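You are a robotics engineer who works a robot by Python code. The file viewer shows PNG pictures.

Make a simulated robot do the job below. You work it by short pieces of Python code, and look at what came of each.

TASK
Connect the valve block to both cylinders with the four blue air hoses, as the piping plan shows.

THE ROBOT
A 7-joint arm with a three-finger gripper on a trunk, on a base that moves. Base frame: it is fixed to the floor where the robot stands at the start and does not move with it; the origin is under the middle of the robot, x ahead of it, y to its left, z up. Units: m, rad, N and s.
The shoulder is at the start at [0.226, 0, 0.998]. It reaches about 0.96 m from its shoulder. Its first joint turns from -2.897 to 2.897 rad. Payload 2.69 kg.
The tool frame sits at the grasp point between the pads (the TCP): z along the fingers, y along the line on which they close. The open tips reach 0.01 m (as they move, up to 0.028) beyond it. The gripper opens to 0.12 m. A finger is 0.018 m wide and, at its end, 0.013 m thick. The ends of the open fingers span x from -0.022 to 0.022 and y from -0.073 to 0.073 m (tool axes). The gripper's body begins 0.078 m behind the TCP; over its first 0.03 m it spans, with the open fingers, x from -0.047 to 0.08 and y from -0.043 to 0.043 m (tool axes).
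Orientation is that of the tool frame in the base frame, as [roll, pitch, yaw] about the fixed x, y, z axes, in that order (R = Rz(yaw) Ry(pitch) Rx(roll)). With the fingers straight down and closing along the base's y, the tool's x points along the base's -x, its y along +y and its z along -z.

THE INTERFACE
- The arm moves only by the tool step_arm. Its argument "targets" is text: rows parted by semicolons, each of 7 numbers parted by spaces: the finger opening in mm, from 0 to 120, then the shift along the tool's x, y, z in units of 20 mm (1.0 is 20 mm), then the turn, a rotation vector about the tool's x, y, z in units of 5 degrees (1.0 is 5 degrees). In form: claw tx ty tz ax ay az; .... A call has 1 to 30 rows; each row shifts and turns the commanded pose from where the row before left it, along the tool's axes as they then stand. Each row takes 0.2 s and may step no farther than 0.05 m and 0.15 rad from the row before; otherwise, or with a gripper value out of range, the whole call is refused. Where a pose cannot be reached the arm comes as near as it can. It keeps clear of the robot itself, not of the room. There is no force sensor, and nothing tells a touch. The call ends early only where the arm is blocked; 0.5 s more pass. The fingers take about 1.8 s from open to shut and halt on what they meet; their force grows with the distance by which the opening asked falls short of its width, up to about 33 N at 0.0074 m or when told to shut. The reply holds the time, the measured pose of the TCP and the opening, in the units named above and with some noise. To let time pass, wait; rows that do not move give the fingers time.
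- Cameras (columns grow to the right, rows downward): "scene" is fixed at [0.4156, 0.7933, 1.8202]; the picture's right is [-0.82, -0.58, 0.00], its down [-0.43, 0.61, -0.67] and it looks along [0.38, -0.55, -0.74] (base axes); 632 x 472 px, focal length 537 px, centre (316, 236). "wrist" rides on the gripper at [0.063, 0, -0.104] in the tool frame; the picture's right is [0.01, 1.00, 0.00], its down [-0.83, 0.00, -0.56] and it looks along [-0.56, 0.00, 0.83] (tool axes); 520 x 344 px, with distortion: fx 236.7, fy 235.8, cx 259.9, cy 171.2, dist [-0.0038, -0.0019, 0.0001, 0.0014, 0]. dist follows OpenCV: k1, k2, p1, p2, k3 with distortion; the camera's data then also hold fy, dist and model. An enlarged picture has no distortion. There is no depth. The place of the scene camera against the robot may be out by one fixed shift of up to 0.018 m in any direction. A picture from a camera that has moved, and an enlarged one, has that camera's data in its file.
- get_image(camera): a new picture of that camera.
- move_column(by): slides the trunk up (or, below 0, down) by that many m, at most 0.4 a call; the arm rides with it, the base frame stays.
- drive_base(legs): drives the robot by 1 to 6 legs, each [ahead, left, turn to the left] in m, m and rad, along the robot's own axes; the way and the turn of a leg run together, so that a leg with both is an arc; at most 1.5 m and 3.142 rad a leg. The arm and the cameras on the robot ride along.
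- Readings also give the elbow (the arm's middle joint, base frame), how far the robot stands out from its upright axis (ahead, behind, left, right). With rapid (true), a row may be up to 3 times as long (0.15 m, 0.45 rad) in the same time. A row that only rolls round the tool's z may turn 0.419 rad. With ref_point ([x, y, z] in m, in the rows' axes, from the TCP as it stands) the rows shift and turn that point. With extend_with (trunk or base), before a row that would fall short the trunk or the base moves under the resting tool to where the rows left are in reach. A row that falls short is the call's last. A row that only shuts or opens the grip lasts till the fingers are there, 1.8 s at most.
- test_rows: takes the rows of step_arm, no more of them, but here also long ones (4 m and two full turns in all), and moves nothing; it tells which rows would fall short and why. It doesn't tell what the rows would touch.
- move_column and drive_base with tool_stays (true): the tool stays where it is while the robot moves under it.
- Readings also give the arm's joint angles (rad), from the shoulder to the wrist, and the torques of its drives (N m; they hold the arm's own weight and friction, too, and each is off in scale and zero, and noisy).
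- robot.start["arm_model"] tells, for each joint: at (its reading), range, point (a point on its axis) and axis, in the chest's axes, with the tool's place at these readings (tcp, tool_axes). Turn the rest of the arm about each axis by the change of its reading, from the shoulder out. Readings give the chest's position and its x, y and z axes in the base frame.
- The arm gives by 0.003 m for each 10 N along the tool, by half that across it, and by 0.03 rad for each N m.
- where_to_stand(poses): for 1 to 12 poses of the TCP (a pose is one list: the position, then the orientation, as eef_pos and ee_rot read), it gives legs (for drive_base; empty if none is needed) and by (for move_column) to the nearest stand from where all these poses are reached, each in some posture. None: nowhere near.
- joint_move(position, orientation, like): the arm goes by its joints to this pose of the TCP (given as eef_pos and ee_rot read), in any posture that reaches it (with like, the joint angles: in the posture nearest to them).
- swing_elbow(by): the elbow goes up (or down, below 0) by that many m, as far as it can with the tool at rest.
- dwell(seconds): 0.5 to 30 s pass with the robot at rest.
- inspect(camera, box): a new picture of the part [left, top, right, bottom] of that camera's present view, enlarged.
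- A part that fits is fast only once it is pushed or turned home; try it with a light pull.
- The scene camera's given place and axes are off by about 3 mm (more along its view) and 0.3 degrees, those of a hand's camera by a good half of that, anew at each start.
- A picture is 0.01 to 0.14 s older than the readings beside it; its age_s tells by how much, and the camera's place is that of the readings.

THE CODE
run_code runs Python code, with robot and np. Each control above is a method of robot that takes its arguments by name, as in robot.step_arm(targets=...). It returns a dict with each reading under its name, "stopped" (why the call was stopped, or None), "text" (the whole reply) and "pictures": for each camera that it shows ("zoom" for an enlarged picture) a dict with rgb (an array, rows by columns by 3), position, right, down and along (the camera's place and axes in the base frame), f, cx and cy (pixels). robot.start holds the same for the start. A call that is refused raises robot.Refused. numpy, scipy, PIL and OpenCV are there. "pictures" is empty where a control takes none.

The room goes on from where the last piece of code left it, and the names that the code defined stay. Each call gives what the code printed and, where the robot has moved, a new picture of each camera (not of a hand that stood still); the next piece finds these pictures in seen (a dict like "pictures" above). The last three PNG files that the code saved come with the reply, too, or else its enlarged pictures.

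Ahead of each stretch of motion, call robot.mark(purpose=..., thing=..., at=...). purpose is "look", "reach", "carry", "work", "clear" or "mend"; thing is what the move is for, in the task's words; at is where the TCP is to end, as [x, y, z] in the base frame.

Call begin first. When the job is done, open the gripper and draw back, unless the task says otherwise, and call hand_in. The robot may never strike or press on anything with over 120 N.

Request:
begin()

```text
The code runs in /workdir/runs/start0.
time_s: 0.0
eef_pos: [0.3938, 0.3055, 1.1075]
ee_rot: [3.14, 0.0, -3.141]
gripper_width: 0.1202
joint angles: [0.028, 2.028, -0.913, 1.852, -0.89, 1.986, -1.012]
joint torques: [0.06, 12.2, 7.63, -4.86, -0.16, -0.03, 0.08]
elbow: [0.5391, 0.0193, 1.1772]
trunk travel left (down, up): [-0.575, 0.038]
robot x, y, heading: [0.0045, -0.0035, -0.002]
stands out: [0.616, 0.306, 0.387, 0.306]
chest position: [0.126, -0.0007, 0.9982]
chest axes: [[1.0, 0.0, 0.0], [0.0, 1.0, 0.0], [0.0, 0.0, 1.0]]
at 0 s; pictures: scene, wrist
```

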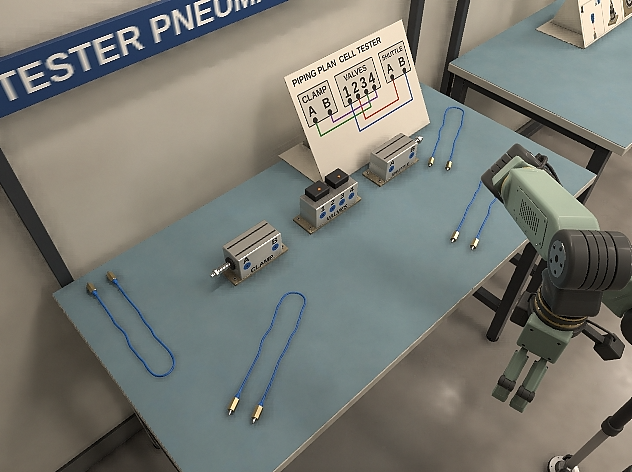

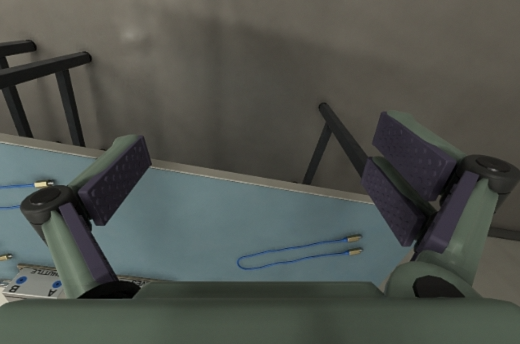

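```python
print(robot.start.keys())
for k,v in robot.start.items():
    if k not in('pictures',): print(k, v)
for c,p in robot.start['pictures'].items():
    print(c,{k:v for k,v in p.items() if k!='rgb'})
r=robot.inspect(camera='scene',box=[275,15,435,145])
r=robot.inspect(camera='scene',box=[280,150,385,240])
r=robot.inspect(camera='scene',box=[355,110,460,195])
```

```text
dict_keys(['stopped', 'text', 'time_s', 'eef_pos', 'ee_rot', 'gripper_width', 'joint angles', 'joint torques', 'elbow', 'trunk travel left (down, up)', 'robot x, y, heading', 'stands out', 'chest position', 'chest axes', 'pictures', 'arm_model'])
stopped None
text time_s: 0.0
eef_pos: [0.3938, 0.3055, 1.1075]
ee_rot: [3.14, 0.0, -3.141]
gripper_width: 0.1202
joint angles: [0.028, 2.028, -0.913, 1.852, -0.89, 1.986, -1.012]
joint torques: [0.06, 12.2, 7.63, -4.86, -0.16, -0.03, 0.08]
elbow: [0.5391, 0.0193, 1.1772]
trunk travel left (down, up): [-0.575, 0.038]
robot x, y, heading: [0.0045, -0.0035, -0.002]
stands out: [0.616, 0.306, 0.387, 0.306]
chest position: [0.126, -0.0007, 0.9982]
chest axes: [[1.0, 0.0, 0.0], [0.0, 1.0, 0.0], [0.0, 0.0, 1.0]]
time_s 0.0
eef_pos [0.3938, 0.3055, 1.1075]
ee_rot [3.14, 0.0, -3.141]
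gripper_width 0.1202
joint angles [0.028, 2.028, -0.913, 1.852, -0.89, 1.986, -1.012]
joint torques [0.06, 12.2, 7.63, -4.86, -0.16, -0.03, 0.08]
elbow [0.5391, 0.0193, 1.1772]
trunk travel left (down, up) [-0.575, 0.038]
robot x, y, heading [0.0045, -0.0035, -0.002]
stands out [0.616, 0.306, 0.387, 0.306]
chest position [0.126, -0.0007, 0.9982]
chest axes [[1.0, 0.0, 0.0], [0.0, 1.0, 0.0], [0.0, 0.0, 1.0]]
arm_model {'at': [0.02845, 2.02825, -0.91281, 1.85092, -0.88994, 1.98566, -1.01177], 'range': [[-2.86234, 2.86234], [-1.15192, 2.16421], [-2.56563, 2.56563], [0.03491, 2.56563], [-2.86234, 2.86234], [-2.00713, 2.00713], [-3.00197, 3.00197]], 'point': [[0.1, 0.0, 0.1], [0.1, 0.0, 0.0], [0.1969, -0.0028, 0.0477], [0.4141, 0.019, 0.1784], [0.3862, 0.1151, 0.2454], [0.2672, 0.3047, 0.3445], [0.2672, 0.3049, 0.2745]], 'axis': [[0.0, 0.0, -1.0], [-0.0285, -0.9996, 0.0], [0.8968, -0.0256, 0.4417], [-0.3668, -0.6013, 0.7099], [-0.4858, 0.7746, 0.4051], [-0.8474, -0.531, -0.0008], [-0.0005, 0.0023, -1.0]], 'slides': [False, False, False, False, False, False, False], 'tcp': [0.2671, 0.3053, 0.1091], 'tool_axes': [[-1.0, -0.0007, 0.0005], [-0.0007, 1.0, 0.0023], [-0.0005, 0.0023, -1.0]]}
scene {'position': array([0.4156, 0.7933, 1.8202]), 'right': array([-0.8179, -0.5754,  0.    ]), 'down': array([-0.428 ,  0.6084, -0.6684]), 'along': array([ 0.3846, -0.5467, -0.7438]), 'f': 537.4, 'cx': 316.0, 'cy': 236.0, 'age_s': 0.117}
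wrist {'position': array([0.329 , 0.3047, 1.2121]), 'right': array([-0.0052,  1.    ,  0.0024]), 'down': array([0.8317, 0.0029, 0.5552]), 'along': array([ 0.5552,  0.0049, -0.8317]), 'f': 236.7, 'cx': 259.9, 'cy': 171.2, 'fy': 235.8, 'dist': array([-0.0038, -0.0019,  0.0001,  0.0014,  0.    ]), 'model': 'radial', 'age_s': 0.029}
at 0 s; pictures: 002_zoom.png, 003_zoom.png, 004_zoom.png
```

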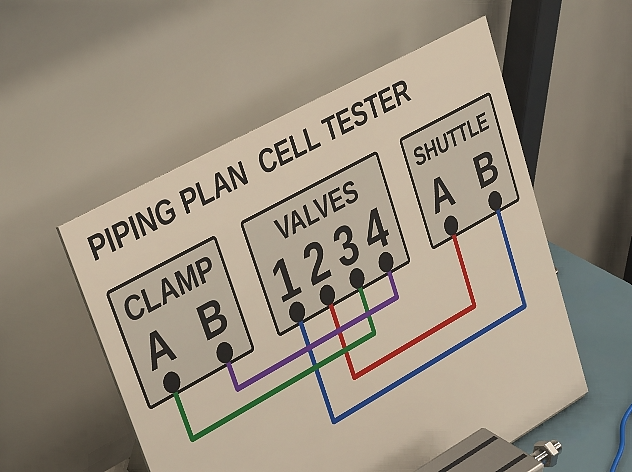

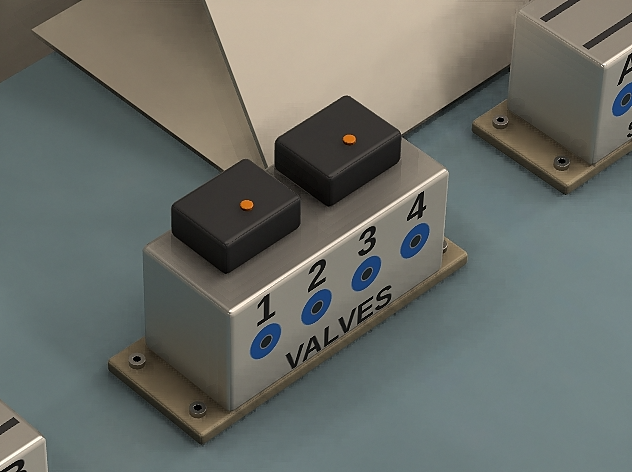

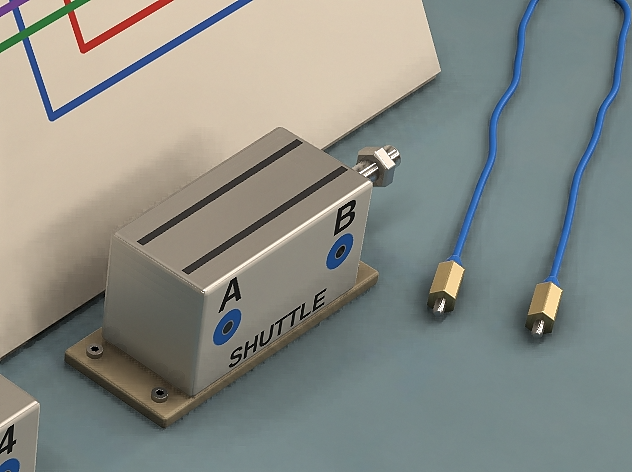

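```python
Z={}
Z['clamp']=robot.inspect(camera='scene',box=[198,210,303,290])['pictures']['zoom']
Z['h2']=robot.inspect(camera='scene',box=[200,360,305,440])['pictures']['zoom']
Z['h1']=robot.inspect(camera='scene',box=[60,250,165,330])['pictures']['zoom']
print({k:v for k,v in Z['clamp'].items() if k!='rgb'})
```

```text
{'position': array([0.4156, 0.7933, 1.8202]), 'right': array([-0.8179, -0.5754,  0.    ]), 'down': array([-0.428 ,  0.6084, -0.6684]), 'along': array([ 0.3846, -0.5467, -0.7438]), 'f': 3170.9, 'cx': 702.5, 'cy': 153.4, 'age_s': 0.117}
at 0 s; pictures: 005_zoom.png, 006_zoom.png, 007_zoom.png
```

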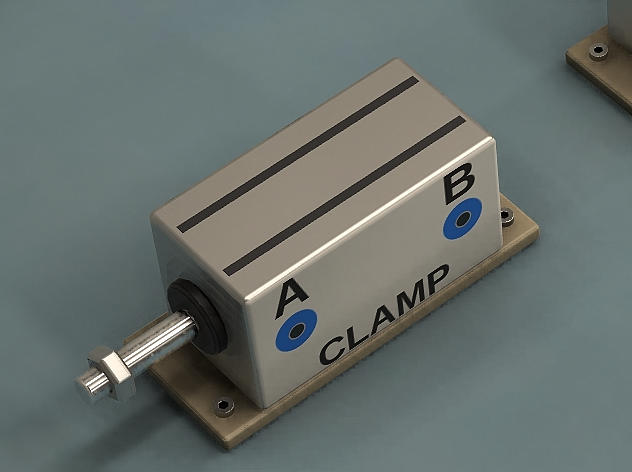

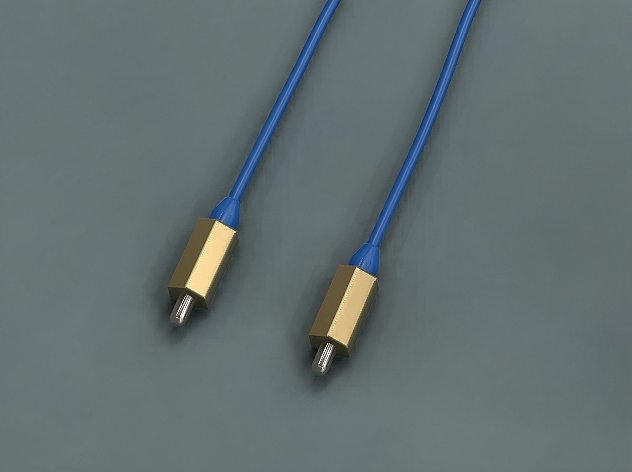

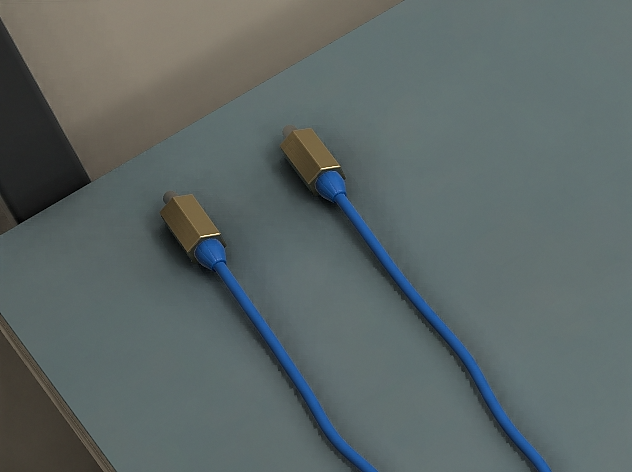

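```python
Z['w_h2']=robot.inspect(camera='wrist',box=[300,215,390,275])['pictures']['zoom']
Z['w_l']=robot.inspect(camera='wrist',box=[0,225,120,305])['pictures']['zoom']
Z['h4']=robot.inspect(camera='scene',box=[425,170,530,260])['pictures']['zoom']
for k in ['w_h2','w_l','h4']:print({k:v for k,v in Z[k].items() if k!='rgb'}, Z[k]['rgb'].shape)
```

```text
{'position': array([0.329 , 0.3047, 1.2121]), 'right': array([-0.0052,  1.    ,  0.0024]), 'down': array([0.8317, 0.0029, 0.5552]), 'along': array([ 0.5552,  0.0049, -0.8317]), 'f': 1359.6, 'cx': -228.6, 'cy': -252.6, 'age_s': 0.029} (347, 520, 3)
{'position': array([0.329 , 0.3047, 1.2121]), 'right': array([-0.0052,  1.    ,  0.0024]), 'down': array([0.8317, 0.0029, 0.5552]), 'along': array([ 0.5552,  0.0049, -0.8317]), 'f': 996.7, 'cx': 1111.7, 'cy': -227.4, 'age_s': 0.029} (347, 520, 3)
{'position': array([0.4156, 0.7933, 1.8202]), 'right': array([-0.8179, -0.5754,  0.    ]), 'down': array([-0.428 ,  0.6084, -0.6684]), 'along': array([ 0.3846, -0.5467, -0.7438]), 'f': 2818.6, 'cx': -531.0, 'cy': 346.1, 'age_s': 0.117} (472, 632, 3)
at 0 s; pictures: 008_zoom.png, 009_zoom.png, 010_zoom.png
```

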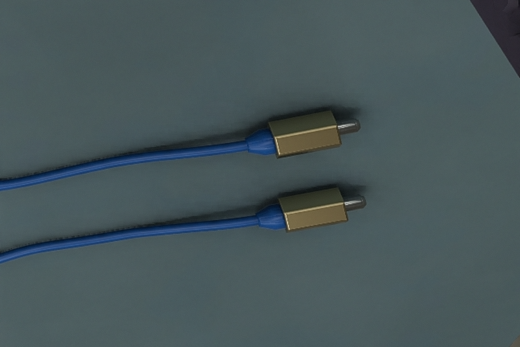

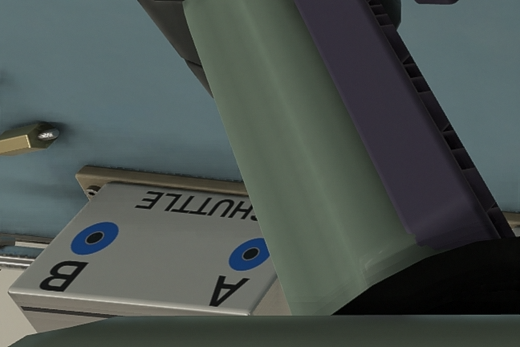

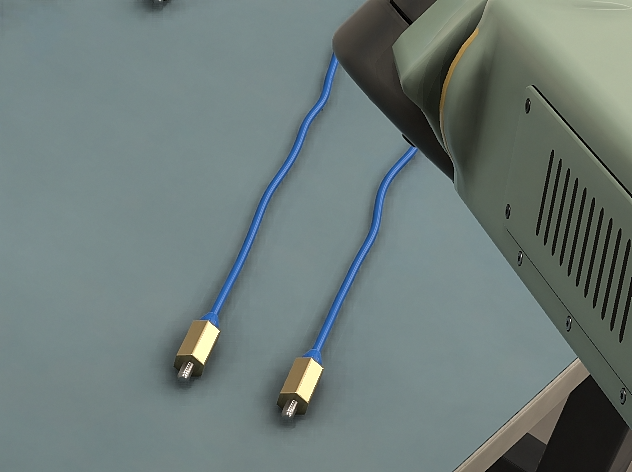

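```python
import cv2
from PIL import Image
from scipy.spatial.transform import Rotation as Rot
np.set_printoptions(precision=4,suppress=True,linewidth=150)
def ray(p,u,v):
    if 'dist' in p and p.get('dist') is not None:
        K=np.array([[p['f'],0,p['cx']],[0,p.get('fy',p['f']),p['cy']],[0,0,1]])
        x,y=cv2.undistortPoints(np.array([[[u,v]]],float),K,np.array(p['dist'],float))[0,0]
    else:
        x=(u-p['cx'])/p['f'];y=(v-p['cy'])/p['f']
    d=np.array(p['along'])+x*np.array(p['right'])+y*np.array(p['down'])
    return np.array(p['position'],float),d/np.linalg.norm(d)
def proj(p,X):
    d=np.array(X)-p['position'];z=d@p['along']
    return np.array([p['cx']+p['f']*(d@p['right'])/z,p['cy']+p.get('fy',p['f'])*(d@p['down'])/z])
def tri(*rays):
    A=np.zeros((3,3));b=np.zeros(3)
    for o,d in rays:
        M=np.eye(3)-np.outer(d,d);A+=M;b+=M@o
    X=np.linalg.solve(A,b)
    return X,[float(np.linalg.norm((np.eye(3)-np.outer(d,d))@(X-o))) for o,d in rays]
def onz(p,u,v,z):
    o,d=ray(p,u,v);return o+d*(z-o[2])/d[2]
Z['valve']=robot.inspect(camera='scene',box=[280,150,385,240])['pictures']['zoom']
Z['shuttle']=robot.inspect(camera='scene',box=[355,110,460,195])['pictures']['zoom']
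print(tri(ray(Z['h2'],176,321),ray(Z['w_h2'],366,202)))
print(tri(ray(Z['h2'],319,371),ray(Z['w_h2'],360,125)))
print(tri(ray(Z['shuttle'],227,326),ray(Z['w_l'],250,254)))
print(tri(ray(Z['shuttle'],340,251),ray(Z['w_l'],94,238)))
print(tri(ray(Z['shuttle'],381,268),ray(Z['w_l'],76,172)))
```

```text
(array([0.7863, 0.5456, 0.86  ]), [0.003030736996472759, 0.0030307369964727915])
(array([0.7396, 0.5319, 0.8603]), [0.002549691822656867, 0.002549691822656706])
(array([ 0.8668, -0.1811,  0.8985]), [0.005856295867780203, 0.00585629586778013])
(array([ 0.8501, -0.2592,  0.8988]), [0.0060295567820542375, 0.006029556782054415])
(array([ 0.8449, -0.2997,  0.8619]), [0.007450086086805938, 0.0074500860868058315])
at 0 s; pictures: 011_zoom.png, 012_zoom.png
```

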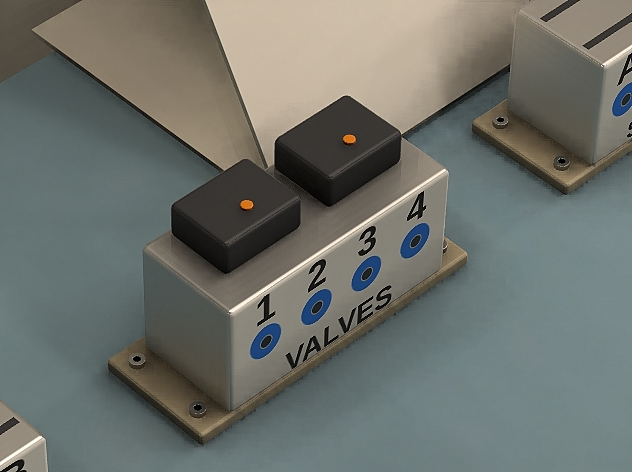

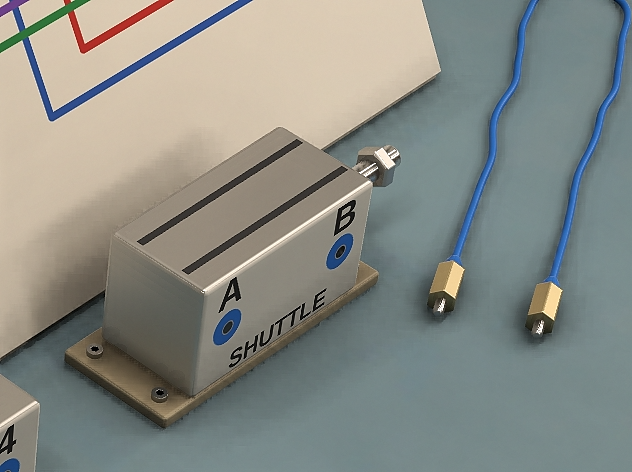

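```python
def topdown(pics,z,xr,yr,res):
    xs=np.arange(xr[1],xr[0],-res);ys=np.arange(yr[1],yr[0],-res)
    Xg,Yg=np.meshgrid(xs,ys,indexing='ij')
    P=np.stack([Xg,Yg,np.full_like(Xg,z)],-1)
    out=np.zeros(P.shape,np.uint8)
    for p in pics:
        d=P-p['position'];zz=d@p['along']
        u=p['cx']+p['f']*(d@p['right'])/zz;v=p['cy']+p.get('fy',p['f'])*(d@p['down'])/zz
        h,w=p['rgb'].shape[:2]
        m=(u>=0)&(u<w-1)&(v>=0)&(v<h-1)&(zz>0)
        im=cv2.remap(np.ascontiguousarray(p['rgb']),u.astype(np.float32),v.astype(np.float32),cv2.INTER_LINEAR)
        out[m]=im[m]
    for x in np.arange(np.ceil(xr[0]*10)/10,xr[1],0.1):
        r=int((xr[1]-x)/res);cv2.line(out,(0,r),(out.shape[1],r),(255,255,0),1);cv2.putText(out,'%.1f'%x,(2,r-2),0,0.45,(255,255,0),1)
    for y in np.arange(np.ceil(yr[0]*10)/10,yr[1],0.1):
        c=int((yr[1]-y)/res);cv2.line(out,(c,0),(c,out.shape[0]),(255,255,0),1);cv2.putText(out,'%.1f'%y,(c+2,12),0,0.45,(255,255,0),1)
    return out
def tiles():
    T=[]
    for l in (30,220,410):
        for t in (40,180,320):
            T.append(robot.inspect(camera='scene',box=[l,t,l+200,t+150])['pictures']['zoom'])
    return T
T0=tiles()
Image.fromarray(topdown([robot.start['pictures']['scene']]+T0,0.858,(0.4,1.35),(-0.8,0.8),0.00125)).save('map.png')
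```

```text
at 0 s; pictures: map.png
```

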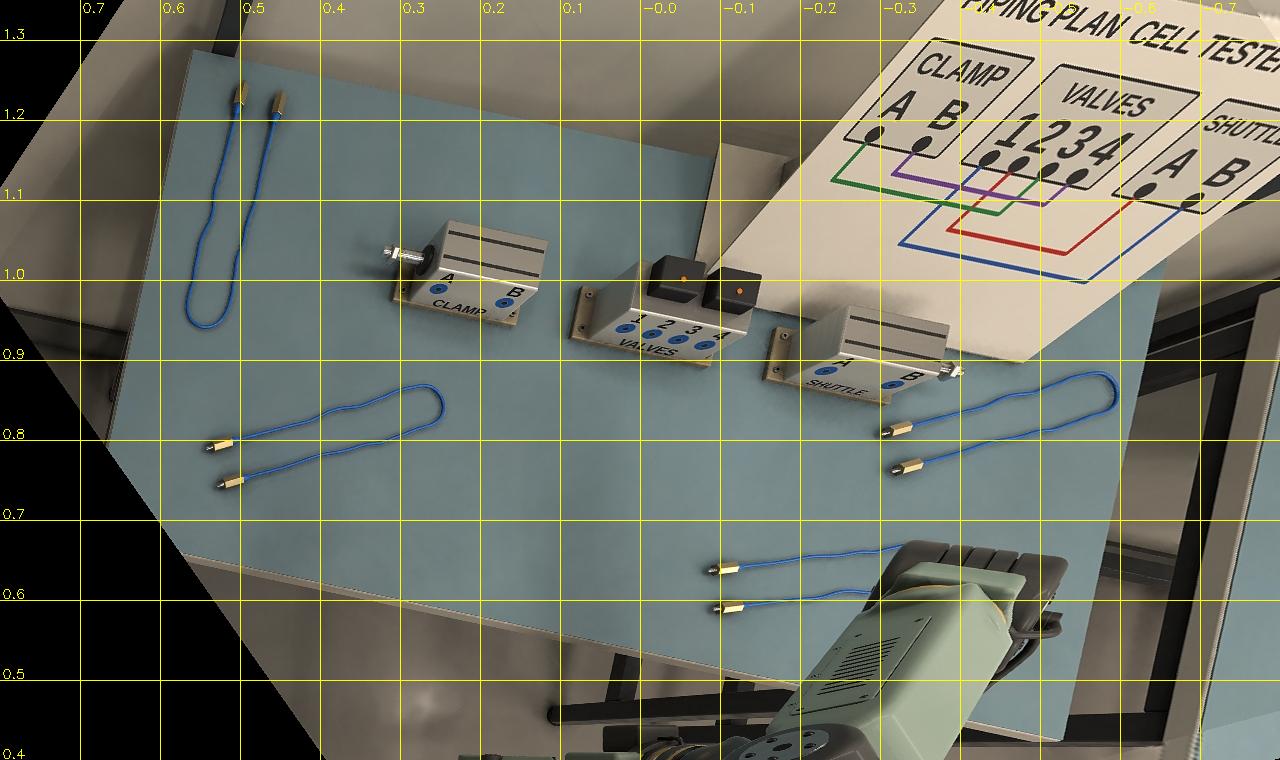

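```python
Z['grip']=robot.inspect(camera='scene',box=[460,300,610,420])['pictures']['zoom']
Z['floor']=robot.inspect(camera='scene',box=[480,330,632,472])['pictures']['zoom']
Z['wfull']=robot.inspect(camera='wrist',box=[330,90,520,280])['pictures']['zoom']
```

```text
at 0 s; pictures: 022_zoom.png, 023_zoom.png, 024_zoom.png
```

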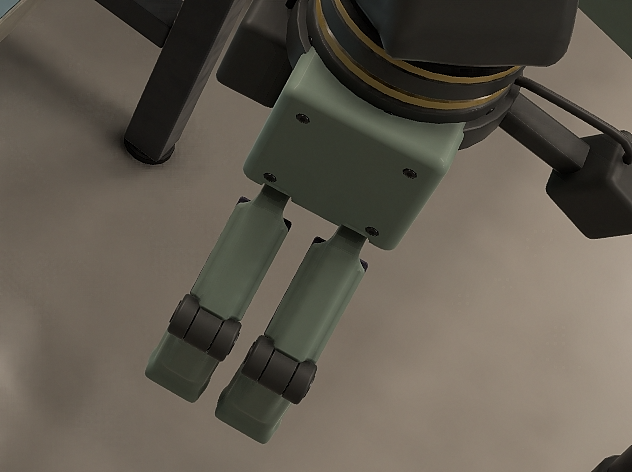

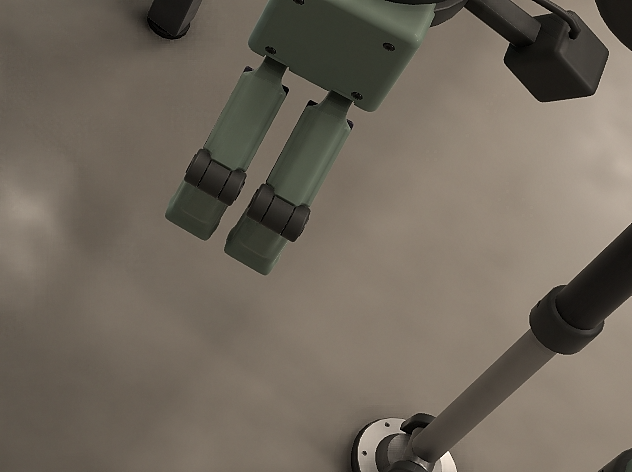

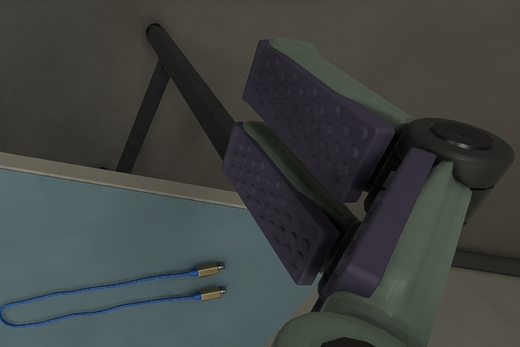

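```python
for i in range(4):
    r=robot.get_image(camera='wrist')
    p=r['pictures']['wrist']
    print({k:r[k] for k in r if k not in('pictures','text','stopped')}, p['position'],p['along'],p['right'])
AM=robot.start['arm_model']
q0=np.array(AM['at']);RNG=np.array(AM['range']);PT=np.array(AM['point']);AX=np.array(AM['axis']);AX/=np.linalg.norm(AX,axis=1)[:,None]
def fk(q,pts=False):
    R=np.eye(3);t=np.zeros(3);P=[]
    for i in range(7):
        P.append(R@PT[i]+t)
        Ri=Rot.from_rotvec(AX[i]*(q[i]-q0[i])).as_matrix()
        t=t+R@(PT[i]-Ri@PT[i]);R=R@Ri
    p=R@np.array(AM['tcp'])+t;Rt=R@np.array(AM['tool_axes']).T
    return (p,Rt,np.array(P)) if pts else (p,Rt)
print(fk(q0,True))
```

```text
{'taken': ''} [0.329  0.3047 1.2121] [ 0.5552  0.0049 -0.8317] [-0.0052  1.      0.0024]
{'taken': ''} [0.329  0.3047 1.2121] [ 0.5552  0.0049 -0.8317] [-0.0052  1.      0.0024]
{'taken': ''} [0.329  0.3047 1.2121] [ 0.5552  0.0049 -0.8317] [-0.0052  1.      0.0024]
{'taken': ''} [0.329  0.3047 1.2121] [ 0.5552  0.0049 -0.8317] [-0.0052  1.      0.0024]
(array([0.2671, 0.3053, 0.1091]), array([[-1.    , -0.0007, -0.0005],
       [-0.0007,  1.    ,  0.0023],
       [ 0.0005,  0.0023, -1.    ]]), array([[ 0.1   ,  0.    ,  0.1   ],
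       [ 0.1   ,  0.    ,  0.    ],
       [ 0.1969, -0.0028,  0.0477],
       [ 0.4141,  0.019 ,  0.1784],
       [ 0.3862,  0.1151,  0.2454],
       [ 0.2672,  0.3047,  0.3445],
       [ 0.2672,  0.3049,  0.2745]]))
at 0 s; pictures: none, as the robot has not moved
```

```python
from scipy.optimize import least_squares
ZT=0.855
ports0={}
for n,(k,u,v) in dict(V1=('valve',265,341),V2=('valve',316,306),V3=('valve',366,273),V4=('valve',415,241),SA=('shuttle',227,326),SB=('shuttle',340,251),CA=('clamp',296,330),CB=('clamp',462,219)).items():
    ports0[n]=onz(Z[k],u,v,0.8985);print(n,ports0[n])
d=ports0['CA']-ports0['SB'];TH=np.arctan2(d[1],d[0])-np.pi/2;print(np.degrees(TH))
U=np.array([np.cos(TH),np.sin(TH),0]);W=np.array([-np.sin(TH),np.cos(TH),0]);EZ=np.array([0,0,1.])
for n in ports0:print(n,ports0[n]@U,ports0[n]@W)
def Rhead(h,tilt=0):
    # tool -x along heading h, fingers down; tilt>0 leans finger tips forward
    f=np.array([np.cos(h),np.sin(h),0]);R=np.column_stack([-f,np.cross(-EZ,-f),-EZ])
    return R@Rot.from_rotvec([0,-tilt,0]).as_matrix()
def ik(p,R,chest,hd,qs,wreg=0.02):
    Rb=Rot.from_euler('z',hd).as_matrix();pl=Rb.T@(np.array(p)-chest);Rl=Rb.T@R
    mid=RNG.mean(1);half=(RNG[:,1]-RNG[:,0])/2
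    def res(q,w):
        a,B=fk(q);return np.r_[(a-pl)*10,Rot.from_matrix(Rl.T@B).as_rotvec(),w*(q-qs),w*3*((q-mid)/half)**5]
    s=least_squares(res,np.clip(qs,RNG[:,0]+1e-3,RNG[:,1]-1e-3),bounds=(RNG[:,0],RNG[:,1]),args=(wreg,))
    s=least_squares(res,s.x,bounds=(RNG[:,0],RNG[:,1]),args=(wreg*0.05,),max_nfev=6)
    return s.x,np.linalg.norm(res(s.x,0)[:6])
def stand(us,ws,z=1.0):
    sh=us*U+ws*W;return sh-0.1*U+z*EZ
ch=stand(0.38,0.24)
qs=np.array([1.3,1.9,-1.3,1.8,1.9,-1.6,0])
zg=ZT+0.03
for n,p,h in [('H4f',[0.64,-0.115,zg],95),('SA',ports0['SA']-0.025*U+0.02*EZ,-11.5),('H4n',[0.59,-0.12,zg],95),('V2',ports0['V2']-0.025*U+0.02*EZ,-11.5),('H3n',[0.765,-0.345,zg],104),('V1',ports0['V1']-0.025*U+0.02*EZ,-11.5),('H3f',[0.815,-0.335,zg],104),('SB',ports0['SB']-0.025*U+0.02*EZ,-11.5),('H2f',[0.795,0.515,zg],104),('V3',ports0['V3']-0.025*U+0.02*EZ,-11.5),('H2n',[0.745,0.50,zg],104),('CA',ports0['CA']-0.025*U+0.02*EZ,-11.5)]:
    q,e=ik(p,Rhead(np.radians(h)),ch,TH,qs);print(n,q.round(2),round(e,4),fk(q,True)[2][3].round(2))
```

```text
V1 [0.9177 0.0514 0.8985]
V2 [0.9113 0.0194 0.8985]
V3 [ 0.9043 -0.012   0.8985]
V4 [ 0.8972 -0.0433  0.8985]
SA [ 0.8671 -0.1893  0.8985]
SB [ 0.8499 -0.268   0.8985]
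CA [0.9651 0.2752 0.8985]
CB [0.9482 0.1966 0.8985]
-11.971663180348575
V1 0.8871041137053118 0.2406653336886185
V2 0.8874387497487135 0.20800230923052104
V3 0.8871541194221797 0.17584431020795926
V4 0.8867067410212722 0.143790384985074
SA 0.8874690314654352 -0.005281837930547457
SB 0.8870114978547177 -0.0859066997031476
CA 0.8870114978547177 0.4693688184243261
CB 0.8867800785437873 0.38901572155425995
H4f [ 1.86  1.79 -1.3   2.27  1.91 -1.63 -1.42] 0.0 [ 0.03 -0.34  0.09]
SA [ 1.28  1.85 -1.46  1.55  1.85 -1.68  0.3 ] 0.0 [ 0.23 -0.32  0.1 ]
H4n [ 2.03  1.78 -1.27  2.34  1.93 -1.64 -1.51] 0.0 [-0.03 -0.33  0.08]
V2 [ 1.    1.85 -1.4   1.78  1.89 -1.67  0.81] 0.0 [ 0.31 -0.27  0.11]
H3n [ 1.42  1.8  -1.54  1.28  1.78 -1.66 -2.15] 0.0 [ 0.19 -0.34  0.08]
V1 [ 0.94  1.85 -1.4   1.79  1.89 -1.67  0.88] 0.0 [ 0.33 -0.26  0.11]
H3f [ 1.28  1.79 -1.57  1.16  1.77 -1.66 -2.13] 0.0 [ 0.23 -0.33  0.08]
SB [ 1.31  1.85 -1.5   1.37  1.83 -1.69  0.08] 0.0 [ 0.22 -0.32  0.1 ]
H2f [-0.11  1.81 -1.48  1.69  1.82 -1.63 -0.21] 0.0 [0.44 0.07 0.09]
V3 [ 1.06  1.85 -1.4   1.77  1.88 -1.67  0.74] 0.0 [ 0.3  -0.28  0.11]
H2n [-0.06  1.81 -1.44  1.86  1.84 -1.63 -0.08] 0.0 [0.45 0.06 0.09]
CA [ 0.38  1.86 -1.46  1.59  1.86 -1.68  1.23] 0.0 [ 0.43 -0.1   0.11]
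at 0 s; pictures: none, as the robot has not moved
```

```python
LOG=[]
def keep(r,tag):
    LOG.append((tag,{k:v for k,v in r.items()}));global cur;cur=r
    print(tag,'stopped:',r['stopped'],'pos',r['eef_pos'],'rot',r['ee_rot'],'grip',r['gripper_width'],'q',r['joint angles'],'t',r['time_s'])
    return r
robot.mark(purpose='reach',thing='blue air hose (near right one)',at=[0.64,-0.115,0.885])
r=keep(robot.drive_base(legs=[[0.1785,0.223,-0.209]]),'drive1')
print(r['text'])
```

```text
drive1 stopped: None pos [0.6428, 0.4171, 1.1062] rot [3.139, 0.0, 2.943] grip 0.1202 q [0.028, 2.028, -0.913, 1.85, -0.89, 1.986, -1.012] t 2.4
time_s: 2.4
eef_pos: [0.6428, 0.4171, 1.1062]
ee_rot: [3.139, 0.0, 2.943]
gripper_width: 0.1202
joint angles: [0.028, 2.028, -0.913, 1.85, -0.89, 1.986, -1.012]
joint torques: [0.23, 12.66, 7.77, -4.37, -0.21, -0.08, 0.05]
elbow: [0.732, 0.1106, 1.1753]
trunk travel left (down, up): [-0.575, 0.038]
robot x, y, heading: [0.197, 0.1977, -0.202]
stands out: [0.616, 0.306, 0.387, 0.306]
chest position: [0.3208, 0.1718, 0.9975]
chest axes: [[0.9803, -0.1976, 0.0002], [0.1976, 0.9803, 0.0], [-0.0002, 0.0, 1.0]]
at 2 s; pictures: scene, wrist
```

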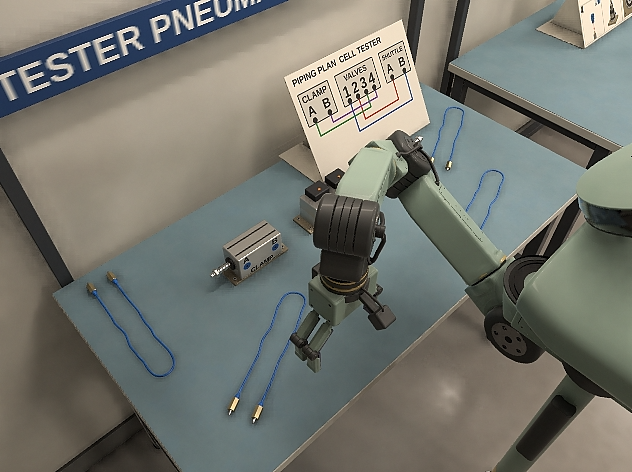

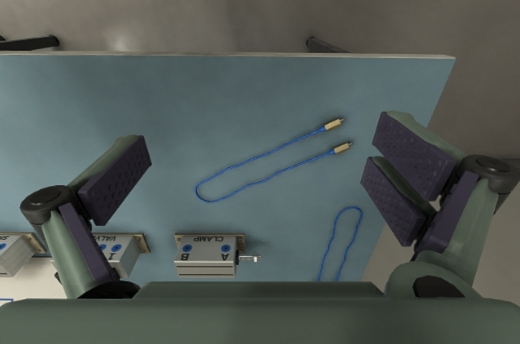

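```python
def zoom(cam,box): return robot.inspect(camera=cam,box=[float(b) for b in box])['pictures']['zoom']
Z['b_clamp']=zoom('wrist',[165,222,265,288])
Z['b_valve']=zoom('wrist',[70,218,160,278])
Z['b_h2']=zoom('wrist',[290,105,380,165])
```

```text
at 2 s; pictures: 031_zoom.png, 032_zoom.png, 033_zoom.png
```

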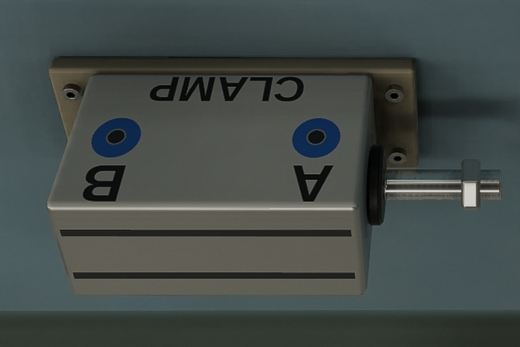

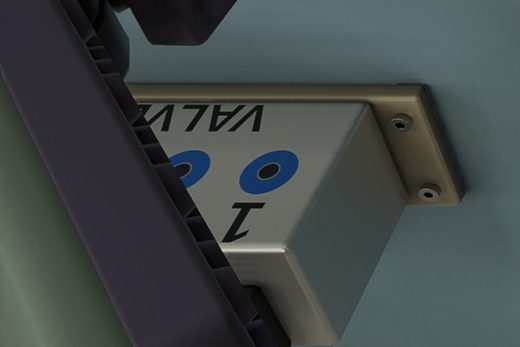

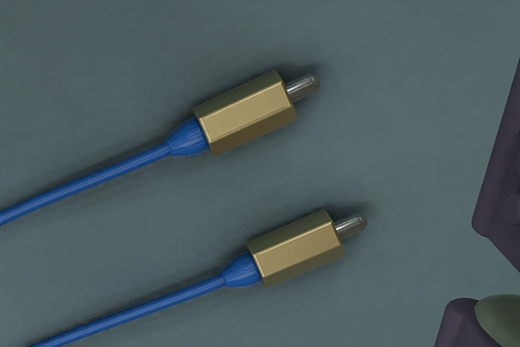

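```python
def bluemask(rgb):
    a=rgb.astype(float);return (a[...,2]-a[...,0])/(a.sum(-1)+30)
def ringc(p,u,v,rad=40,th=0.2):
    b=bluemask(p['rgb']);m=(b>th).astype(np.uint8)
    cs,_=cv2.findContours(m,cv2.RETR_EXTERNAL,cv2.CHAIN_APPROX_NONE)
    best=None
    for c in cs:
        if len(c)<20:continue
        e=cv2.fitEllipse(c);dd=np.hypot(e[0][0]-u,e[0][1]-v)
        if dd<rad and(best is None or dd<best[0]):best=(dd,e)
    return best[1]
OBS=[]  # (point name, group, picture, u, v, sigma)
def addobs(n,g,p,u,v,s=1.0): OBS.append((n,g,{k:p[k] for k in p if k!='rgb'},u,v,s))
for n,(k,u,v) in dict(V1=('valve',265,341),V2=('valve',316,306),V3=('valve',366,273),V4=('valve',415,241),SA=('shuttle',227,326),SB=('shuttle',340,251),CA=('clamp',296,330),CB=('clamp',462,219)).items():
    e=ringc(Z[k],u,v);print(n,np.round(e[0],1),np.round(e[1],1));addobs(n,'scene',Z[k],*e[0])
for n,g,k,u,v in [('SB','p0','w_l',94,238),('CA','p1','b_clamp',316,137),('CB','p1','b_clamp',116,137),('V1','p1','b_valve',269,171)]:
    e=ringc(Z[k],u,v);print(n,np.round(e[0],1),np.round(e[1],1));addobs(n,g,Z[k],*e[0])
addobs('SA','p0',Z['w_l'],250,254,1.5)
addobs('V2','p1',Z['b_valve'],182,170,2)
# hex body centres of the left near hose
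addobs('h2f','scene',Z['h2'],203,263,2.5);addobs('h2n','scene',Z['h2'],344,310,2.5)
addobs('h2f','p0',Z['w_h2'],313,208,2);addobs('h2n','p0',Z['w_h2'],306,133.5,2)
addobs('h2f','p1',Z['b_h2'],295,248,2);addobs('h2n','p1',Z['b_h2'],245,112,2)
def camcorr(p,dt,dr):
    R=Rot.from_rotvec(dr).as_matrix();q=dict(p);q['position']=np.array(p['position'])+dt
    for k in('right','down','along'):q[k]=R@np.array(p[k])
    return q
def wcorr(p,m):
    B=np.column_stack([p['right'],p['down'],p['along']]);return camcorr(p,B@m[:3],B@m[3:])
def bundle(verbose=True):
    global SC,WM,PTS,GC
    names=sorted({o[0] for o in OBS});groups=sorted({o[1] for o in OBS if o[1]!='scene'})
    X0=[]
    for n in names:
        rs=[ray(o[2],o[3],o[4]) for o in OBS if o[0]==n]
        X0.append(tri(*rs)[0] if len({o[1] for o in OBS if o[0]==n})>1 else ports0[n])
    x0=np.r_[np.zeros(12),np.zeros(6*len(groups)),np.ravel(X0),0.887,0.8985,TH]
    ng=len(groups)
    def res(x,sp=False):
        sc=x[:6];wm=x[6:12];G=x[12:12+6*ng].reshape(-1,6);P=x[12+6*ng:-3].reshape(-1,3);u0,z0,th=x[-3:]
        r=[]
        for n,g,p,u,v,s in OBS:
            if g=='scene':c=camcorr(p,sc[:3],sc[3:])
            else:
                gg=G[groups.index(g)];c=camcorr(wcorr(p,wm),gg[:3],gg[3:])
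            r+=list((proj(c,P[names.index(n)])-[u,v])/s)
        if sp:return np.array(r).reshape(-1,2)
        r+=list(sc[:3]/0.011)+list(sc[3:]/0.005)+list(wm[:3]/0.0017)+list(wm[3:]/0.003)
        r+=list((G/np.r_[[0.0006]*3,[0.0012]*3]).ravel())
        for n in names:
            if n in ports0:
                X=P[names.index(n)];r+=[(X[0]*np.cos(th)+X[1]*np.sin(th)-u0)/0.0003,(X[2]-z0)/0.0003]
        return np.array(r)
    s=least_squares(res,x0,x_scale=0.001)
    x=s.x;SC=x[:6];WM=x[6:12];GC=dict(zip(groups,x[12:12+6*ng].reshape(-1,6)));PTS=dict(zip(names,x[12+6*ng:-3].reshape(-1,3)))
    C=np.linalg.inv(s.jac.T@s.jac);sd=np.sqrt(np.diag(C))
    if verbose:
        print('cost',2*s.cost,'n',len(s.fun)-len(x));print('scene',SC,sd[:6]);print('wrist',WM,sd[6:12]);print('line',x[-3:],np.degrees(x[-1]),sd[-3:])
        for i,n in enumerate(names):print(n,PTS[n],sd[12+6*ng+3*i:15+6*ng+3*i])
        for g in groups:print(g,GC[g])
        print('max res',np.abs(res(x,True)).max())
    return x
xb=bundle()
```

```text
V1 [265.2 340.7] [20.1 40.4]
V2 [316.  306.5] [19.7 40.2]
V3 [365.8 273.1] [19.1 39.8]
V4 [414.5 240.3] [18.6 39.6]
SA [226.7 326.7] [17.7 40.3]
SB [339.3 250.8] [16.7 39.4]
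CA [295.9 329.9] [26.9 50.5]
CB [462.  218.1] [25.3 48.5]
SB [ 94.2 237.9] [24.4 49.8]
CA [315.8 137.4] [37.2 47.1]
CB [115.7 137.1] [35.5 49.8]
V1 [268.4 171.8] [34.7 62.4]
cost 4.243646000344578 n 23
scene [ 0.0008  0.0017 -0.009   0.0005  0.0005  0.0057] [0.0046 0.0039 0.0059 0.0038 0.0044 0.0031]
wrist [ 0.      0.0001 -0.0002 -0.0002  0.0003  0.0025] [0.0017 0.0017 0.0017 0.0028 0.0023 0.0023]
line [ 0.8903  0.8912 -0.203 ] -11.633131703858318 [0.004  0.0032 0.0041]
CA [0.967  0.2817 0.8912] [0.0033 0.0023 0.0032]
CB [0.9508 0.2029 0.8912] [0.0033 0.0025 0.0033]
SA [ 0.8717 -0.1814  0.8912] [0.0035 0.0039 0.0033]
SB [ 0.8554 -0.2603  0.8913] [0.0036 0.0043 0.0033]
V1 [0.921  0.0581 0.8913] [0.0033 0.003  0.0033]
V2 [0.9145 0.0269 0.8912] [0.0033 0.0031 0.0033]
V3 [ 0.908  -0.0048  0.8912] [0.0033 0.0032 0.0033]
V4 [ 0.9015 -0.0364  0.8912] [0.0034 0.0033 0.0033]
h2f [0.7946 0.5296 0.8548] [0.0025 0.0024 0.0031]
h2n [0.7479 0.516  0.8559] [0.0023 0.0023 0.0031]
p0 [-0.0001 -0.     -0.      0.0003  0.0002 -0.0003]
p1 [ 0.      0.      0.0001 -0.0001 -0.0002 -0.    ]
max res 0.5602995731542819
at 2 s; pictures: none, as the robot has not moved
```

```python
ZT=0.849
def sc(p):return camcorr(p,SC[:3],SC[3:])
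def wc(p):return wcorr(p,WM)
c=sc(Z['h4'])
for n,(a,b) in dict(far=((205,322),(183,378)),near=((309,359),(287,415))).items():
    A=onz(c,*a,ZT+0.007);B=onz(c,*b,ZT+0.007);print(n,A,B,np.degrees(np.arctan2(*(B-A)[[1,0]])),np.linalg.norm(B-A))
ch=np.array(cur['chest position']);hd=-0.199
p1=np.array([0.643,-0.115,1.0]);R1=Rhead(np.radians(94))
q1,e=ik(p1,R1,ch,hd,np.array([1.8,1.85,-1.3,2.2,1.9,-1.65,-1.4]));print(q1,e)
qa=np.array(cur['joint angles']);Rb=Rot.from_euler('z',hd).as_matrix();pa=np.array(cur['eef_pos'])
for s in np.linspace(0,1,11):
    p,R,P=fk(qa+(q1-qa)*s,True);p=ch+Rb@p;d=(p1-pa)/np.linalg.norm(p1-pa);v=p-pa
    print(round(s,1),p,round(np.linalg.norm(v-d*(v@d)),3),(Rb@R)[:,2].round(2),ch+Rb@P[3],ch+Rb@P[5])
print(Rot.from_matrix(R1).as_euler('xyz'))
```

```text
far [ 0.647  -0.1114  0.856 ] [ 0.6402 -0.0744  0.856 ] 100.53729898771934 0.037695832358142334
near [ 0.5987 -0.118   0.856 ] [ 0.5927 -0.0813  0.856 ] 99.2278173495127 0.03722926287238123
[ 1.8397  1.9279 -1.0713  2.0913  2.1401 -1.7879 -1.4323] 7.987020365451784e-06
0.0 [0.6431 0.4184 1.1067] 0.0 [-0.  0. -1.] [0.7305 0.1087 1.1758] [0.6432 0.4178 1.3421]
0.1 [0.6014 0.4394 1.1215] 0.043 [-0.36  0.27 -0.89] [0.7196 0.0528 1.1723] [0.6868 0.3759 1.3314]
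0.2 [0.5909 0.4641 1.1821] 0.083 [-0.56  0.58 -0.59] [ 0.6986 -0.0006  1.1687] [0.7224 0.3267 1.3208]
0.3 [0.6368 0.4739 1.2654] 0.145 [-0.48  0.86 -0.19] [ 0.6681 -0.0496  1.1651] [0.7488 0.2717 1.3101]
0.4 [0.7369 0.4437 1.3359] 0.239 [-0.12  0.98  0.16] [ 0.629  -0.0925  1.1615] [0.7651 0.2129 1.2994]
0.5 [0.8587 0.358  1.3607] 0.339 [0.37 0.88 0.31] [ 0.5825 -0.1279  1.1578] [0.7707 0.1519 1.2887]
0.6 [0.9529 0.2252 1.3245] 0.399 [0.8  0.57 0.2 ] [ 0.5302 -0.1544  1.1541] [0.7653 0.0909 1.278 ]
0.7 [0.978  0.0776 1.2369] 0.387 [ 0.97  0.19 -0.13] [ 0.4735 -0.1712  1.1504] [0.7491 0.0318 1.2673]
0.8 [ 0.9195 -0.0429  1.1289] 0.299 [ 0.84 -0.08 -0.54] [ 0.4145 -0.1775  1.1467] [ 0.7227 -0.0234  1.2566]
0.9 [ 0.7954 -0.1074  1.0399] 0.157 [ 0.46 -0.15 -0.88] [ 0.355 -0.173  1.143] [ 0.6869 -0.0728  1.246 ]
1.0 [ 0.643 -0.115  1.   ] 0.0 [ 0.  0. -1.] [ 0.297  -0.1577  1.1392] [ 0.643  -0.115   1.2354]
[ 3.1416  0.     -1.501 ]
at 2 s; pictures: none, as the robot has not moved
```

```python
p1=np.array([0.647,-0.112,1.0]);R1=Rhead(np.radians(100.5))
q1,e=ik(p1,R1,ch,hd,q1);print(q1)
try:
    r=keep(robot.joint_move(position=p1.tolist(),orientation=Rot.from_matrix(R1).as_euler('xyz').tolist(),like=q1.tolist()),'above_h4f')
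    print(r['text'])
except robot.Refused as ex: print('refused',ex)
```

```text
[ 1.8246  1.9274 -1.0717  2.0905  2.1394 -1.7884 -1.5316]
above_h4f stopped: None pos [0.6468, -0.1118, 1.0001] rot [3.142, 0.006, -1.39] grip 0.1202 q [1.782, 1.854, -1.037, 2.091, 2.105, -1.861, -1.484] t 9.7
time_s: 9.7
eef_pos: [0.6468, -0.1118, 1.0001]
ee_rot: [3.142, 0.006, -1.39]
gripper_width: 0.1202
joint angles: [1.782, 1.854, -1.037, 2.091, 2.105, -1.861, -1.484]
joint torques: [-0.05, 12.91, 8.32, -3.65, -0.22, -0.07, 0.01]
elbow: [0.3119, -0.1726, 1.1133]
trunk travel left (down, up): [-0.575, 0.038]
robot x, y, heading: [0.1974, 0.1981, -0.202]
stands out: [0.579, 0.306, 0.306, 0.414]
chest position: [0.3213, 0.1721, 0.9975]
chest axes: [[0.9803, -0.1977, 0.0], [0.1977, 0.9803, 0.0], [0.0, 0.0, 1.0]]
at 10 s; pictures: scene, wrist
```

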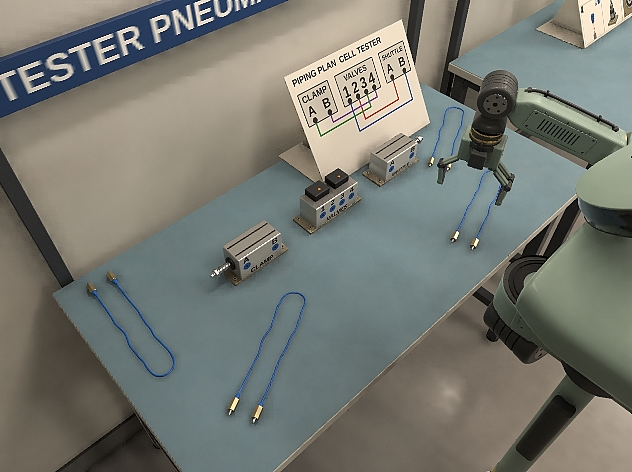

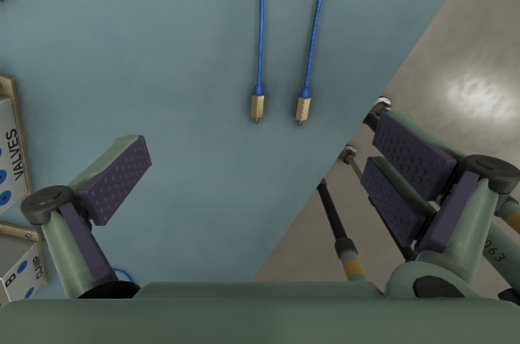

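```python
Z['c_h4']=zoom('wrist',[235,78,325,138])
Z['c_valve']=zoom('wrist',[0,135,110,215])
Z['c_clamp']=zoom('wrist',[0,240,90,300])
```

```text
at 10 s; pictures: 036_zoom.png, 037_zoom.png, 038_zoom.png
```

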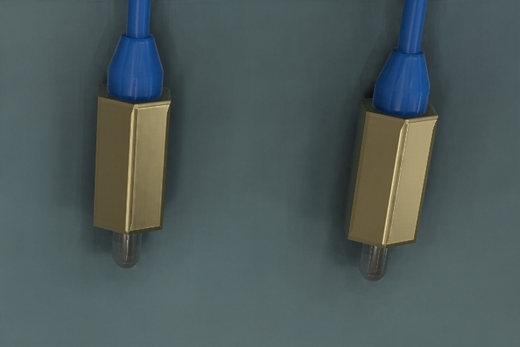

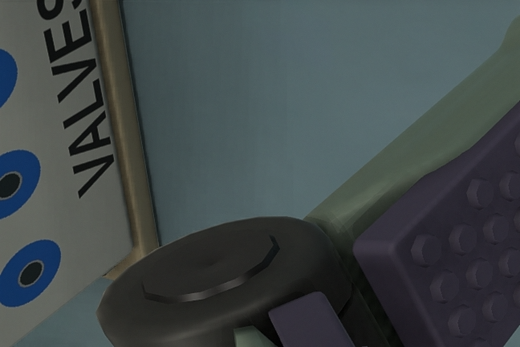

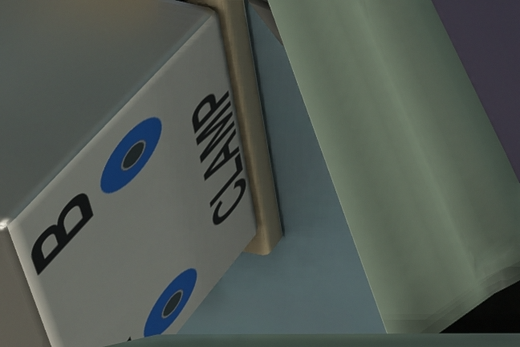

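```python
for n,g,k,u,v in [('V1','p2','c_valve',31,273),('CB','p2','c_clamp',133,155)]:
    e=ringc(Z[k],u,v);print(n,np.round(e[0],1),np.round(e[1],1));addobs(n,g,Z[k],*e[0])
addobs('CA','p2',Z['c_clamp'],172.5,304,1.5);addobs('V2','p2',Z['c_valve'],8,186,2)
Z['h4b']=zoom('scene',[432,215,502,267])
def up(p,box,s=3,name='u.png',marks=()):
    l,t,r_,b=box;im=cv2.resize(np.ascontiguousarray(p['rgb'][t:b,l:r_]),None,fx=s,fy=s,interpolation=cv2.INTER_CUBIC)
    for (u,v) in marks: cv2.drawMarker(im,(int(round((u+0.5-l)*s-0.5)),int(round((v+0.5-t)*s-0.5))),(255,0,0),cv2.MARKER_CROSS,9,1)
    Image.fromarray(im).save(name)
xb=bundle()
```

```text
V1 [ 28.7 272.5] [44.2 78.2]
CB [130.6 154.8] [32.1 89.1]
cost 7.997239230856498 n 31
scene [ 0.0019  0.0022 -0.0103  0.0005  0.0004  0.0052] [0.0045 0.0037 0.0054 0.0033 0.0043 0.0028]
wrist [ 0.0009  0.0003 -0.0001 -0.0008  0.0013  0.0024] [0.0014 0.0014 0.0016 0.002  0.0018 0.0022]
line [ 0.8888  0.893  -0.2036] -11.667087759981085 [0.0014 0.0024 0.0033]
CA [0.966  0.2837 0.893 ] [0.0011 0.0014 0.0024]
CB [0.95   0.2051 0.8931] [0.001  0.0013 0.0024]
SA [ 0.8708 -0.1778  0.893 ] [0.0014 0.0016 0.0024]
SB [ 0.8546 -0.2564  0.893 ] [0.0015 0.0018 0.0024]
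V1 [0.9202 0.0609 0.8931] [0.001  0.0012 0.0024]
V2 [0.9136 0.03   0.893 ] [0.001  0.0012 0.0024]
V3 [ 0.9071 -0.0018  0.893 ] [0.0011 0.0014 0.0024]
V4 [ 0.9006 -0.0333  0.893 ] [0.0011 0.0014 0.0024]
h2f [0.7947 0.5306 0.8559] [0.0016 0.0019 0.0027]
h2n [0.7482 0.517  0.8569] [0.0015 0.0018 0.0027]
p0 [ 0.0002 -0.      0.      0.     -0.0003 -0.0001]
p1 [-0.0001  0.0001  0.0002 -0.0002 -0.0003 -0.0001]
p2 [-0.0001 -0.     -0.0003 -0.0005  0.0004  0.    ]
max res 0.7006689849000054
at 10 s; pictures: 039_zoom.png
```

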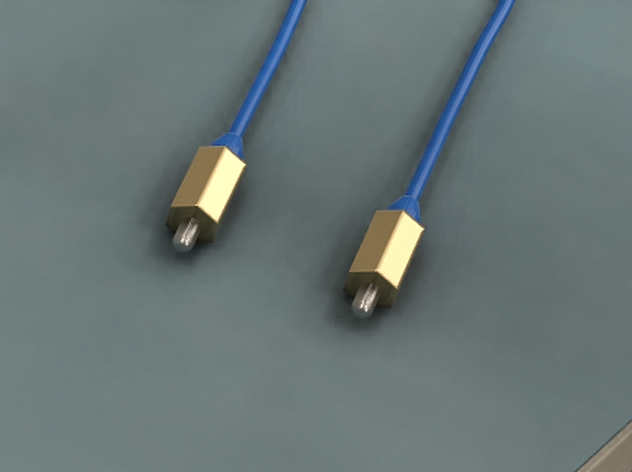

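```python
for n,a,b in [('h4f_r',(225,146),(133.5,103.5)),('h4f_f',(197,206),(126,233)),('h4n_r',(403,210),(403.5,120)),('h4n_f',(376,271),(385,245))]:
    addobs(n,'scene',Z['h4b'],*a,1.5);addobs(n,'p2',Z['c_h4'],*b,1.5)
xb=bundle()
for n in('h4f','h4n'):
    d=PTS[n+'_f']-PTS[n+'_r'];print(n,np.linalg.norm(d),np.degrees(np.arctan2(d[1],d[0])),d)
c=wc(Z['c_h4']);zc=PTS['h4f_r'][2]-0.0072
for a in [(97,160),(166,160),(125,268),(138,37),(113,240),(138,240),(130,15),(150,15),(108,80),(163,80)]:print(a,onz(c,*a,zc))
```

```text
cost 8.899502407769404 n 35
scene [ 0.0023  0.0022 -0.01    0.0005  0.0009  0.0054] [0.0043 0.0034 0.005  0.0032 0.004  0.0027]
wrist [ 0.001   0.0003 -0.0001 -0.0007  0.0013  0.0023] [0.0011 0.0014 0.0016 0.0018 0.0018 0.0022]
line [ 0.8889  0.893  -0.2034] -11.652241089444319 [0.0012 0.0022 0.0029]
CA [0.966  0.2838 0.8929] [0.0011 0.001  0.0022]
CB [0.95   0.2052 0.893 ] [0.001  0.0009 0.0022]
SA [ 0.8709 -0.1778  0.893 ] [0.0011 0.0015 0.0022]
SB [ 0.8547 -0.2564  0.893 ] [0.0013 0.0018 0.0022]
V1 [0.9202 0.061  0.893 ] [0.0009 0.001  0.0021]
V2 [0.9137 0.03   0.8929] [0.0009 0.001  0.0022]
V3 [ 0.9072 -0.0018  0.893 ] [0.001  0.0012 0.0022]
V4 [ 0.9007 -0.0332  0.893 ] [0.001  0.0012 0.0022]
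h2f [0.7947 0.5307 0.856 ] [0.0015 0.0015 0.0027]
h2n [0.7481 0.5171 0.8569] [0.0014 0.0014 0.0027]
h4f_f [ 0.6417 -0.0799  0.8644] [0.001  0.0012 0.0023]
h4f_r [ 0.6448 -0.1036  0.8644] [0.001  0.0012 0.0023]
h4n_f [ 0.5939 -0.0864  0.8643] [0.0011 0.0012 0.0023]
h4n_r [ 0.5972 -0.1096  0.8646] [0.0011 0.0013 0.0023]
p0 [ 0.0002 -0.      0.      0.     -0.0003 -0.0001]
p1 [-0.0001  0.0001  0.0002 -0.0002 -0.0003 -0.0001]
p2 [-0.0001 -0.     -0.0003 -0.0005  0.0004 -0.    ]
max res 0.6925869933025979
h4f 0.02393119269871401 97.37221919834388 [-0.0031  0.0237  0.    ]
h4n 0.02349241628784998 98.08506772573512 [-0.0033  0.0233 -0.0003]
(97, 160) [ 0.6494 -0.0898  0.8572]
(166, 160) [ 0.6368 -0.0921  0.8572]
(125, 268) [ 0.6405 -0.0697  0.8572]
(138, 37) [ 0.6459 -0.1129  0.8572]
(113, 240) [ 0.6438 -0.0749  0.8572]
(138, 240) [ 0.6391 -0.0758  0.8572]
(130, 15) [ 0.648  -0.1163  0.8572]
(150, 15) [ 0.6445 -0.1169  0.8572]
(108, 80) [ 0.6499 -0.1046  0.8572]
(163, 80) [ 0.6401 -0.1064  0.8572]
at 10 s; pictures: none, as the robot has not moved
```

```python
from scipy.spatial.transform import Slerp
def Rof(r):return Rot.from_euler('xyz',r['ee_rot']).as_matrix()
CMD=[p1.copy(),R1.copy()]
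def rows_for(poses,grips,start=None):
    p,R=start if start else CMD;out=[]
    for (pp,RR),g in zip(poses,grips):
        t=R.T@(np.array(pp)-p)/0.02;a=Rot.from_matrix(R.T@RR).as_rotvec()/np.radians(5)
        out.append('%.2f '%g+' '.join('%.5f'%x for x in np.r_[t,a]));p,R=np.array(pp),RR
    return '; '.join(out)
def line(p,R,n,start=None,ease=True):
    pa,Ra=start if start else CMD;rv=Rot.from_matrix(Ra.T@R).as_rotvec();o=[]
    for i in range(1,n+1):
        s=i/n
        if ease:s=0.5*s+0.5*(s*s*(3-2*s))
        o.append((pa+(np.array(p)-pa)*s,Ra@Rot.from_rotvec(rv*s).as_matrix()))
    return o
def go(poses,grips,tag,**kw):
    if np.isscalar(grips):grips=[grips]*len(poses)
    r=robot.step_arm(targets=rows_for(poses,grips),**kw)
    CMD[0],CMD[1]=np.array(poses[-1][0]),poses[-1][1]
    keep(r,tag)
    print('   err pos mm',(np.array(r['eef_pos'])-CMD[0])*1000,'rot mrad (base)',Rot.from_matrix(Rof(r)@CMD[1].T).as_rotvec()*1000)
    return r
h=np.radians(97.6);f=np.array([np.cos(h),np.sin(h),0])
g=PTS['h4f_f']-0.0238*f;g[2]=0.915
print(g)
r=go(line(g,Rhead(h),7),30,'pre_h4f');print(r['text'])
```

```text
[ 0.6449 -0.1035  0.915 ]
pre_h4f stopped: None pos [0.6448, -0.104, 0.9165] rot [3.137, 0.001, -1.434] grip 0.03 q [1.836, 1.831, -1.218, 2.246, 1.995, -1.676, -1.429] t 11.6
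   err pos mm [-0.0715 -0.5306  1.5   ] rot mrad (base) [0.3741 4.6854 4.1536]
time_s: 11.6
eef_pos: [0.6448, -0.104, 0.9165]
ee_rot: [3.137, 0.001, -1.434]
gripper_width: 0.03
joint angles: [1.836, 1.831, -1.218, 2.246, 1.995, -1.676, -1.429]
joint torques: [-0.07, 12.0, 8.36, -3.43, -0.22, 0.1, 0.08]
elbow: [0.2953, -0.1727, 1.1021]
joints allow a turn about the tool's z of: [0.698, -1.571]
trunk travel left (down, up): [-0.575, 0.038]
robot x, y, heading: [0.1974, 0.1981, -0.202]
stands out: [0.548, 0.306, 0.306, 0.416]
chest position: [0.322, 0.1719, 0.9953]
chest axes: [[0.9803, -0.1977, 0.0001], [0.1977, 0.9803, 0.0], [-0.0001, 0.0, 1.0]]
at 12 s; pictures: scene, wrist
```

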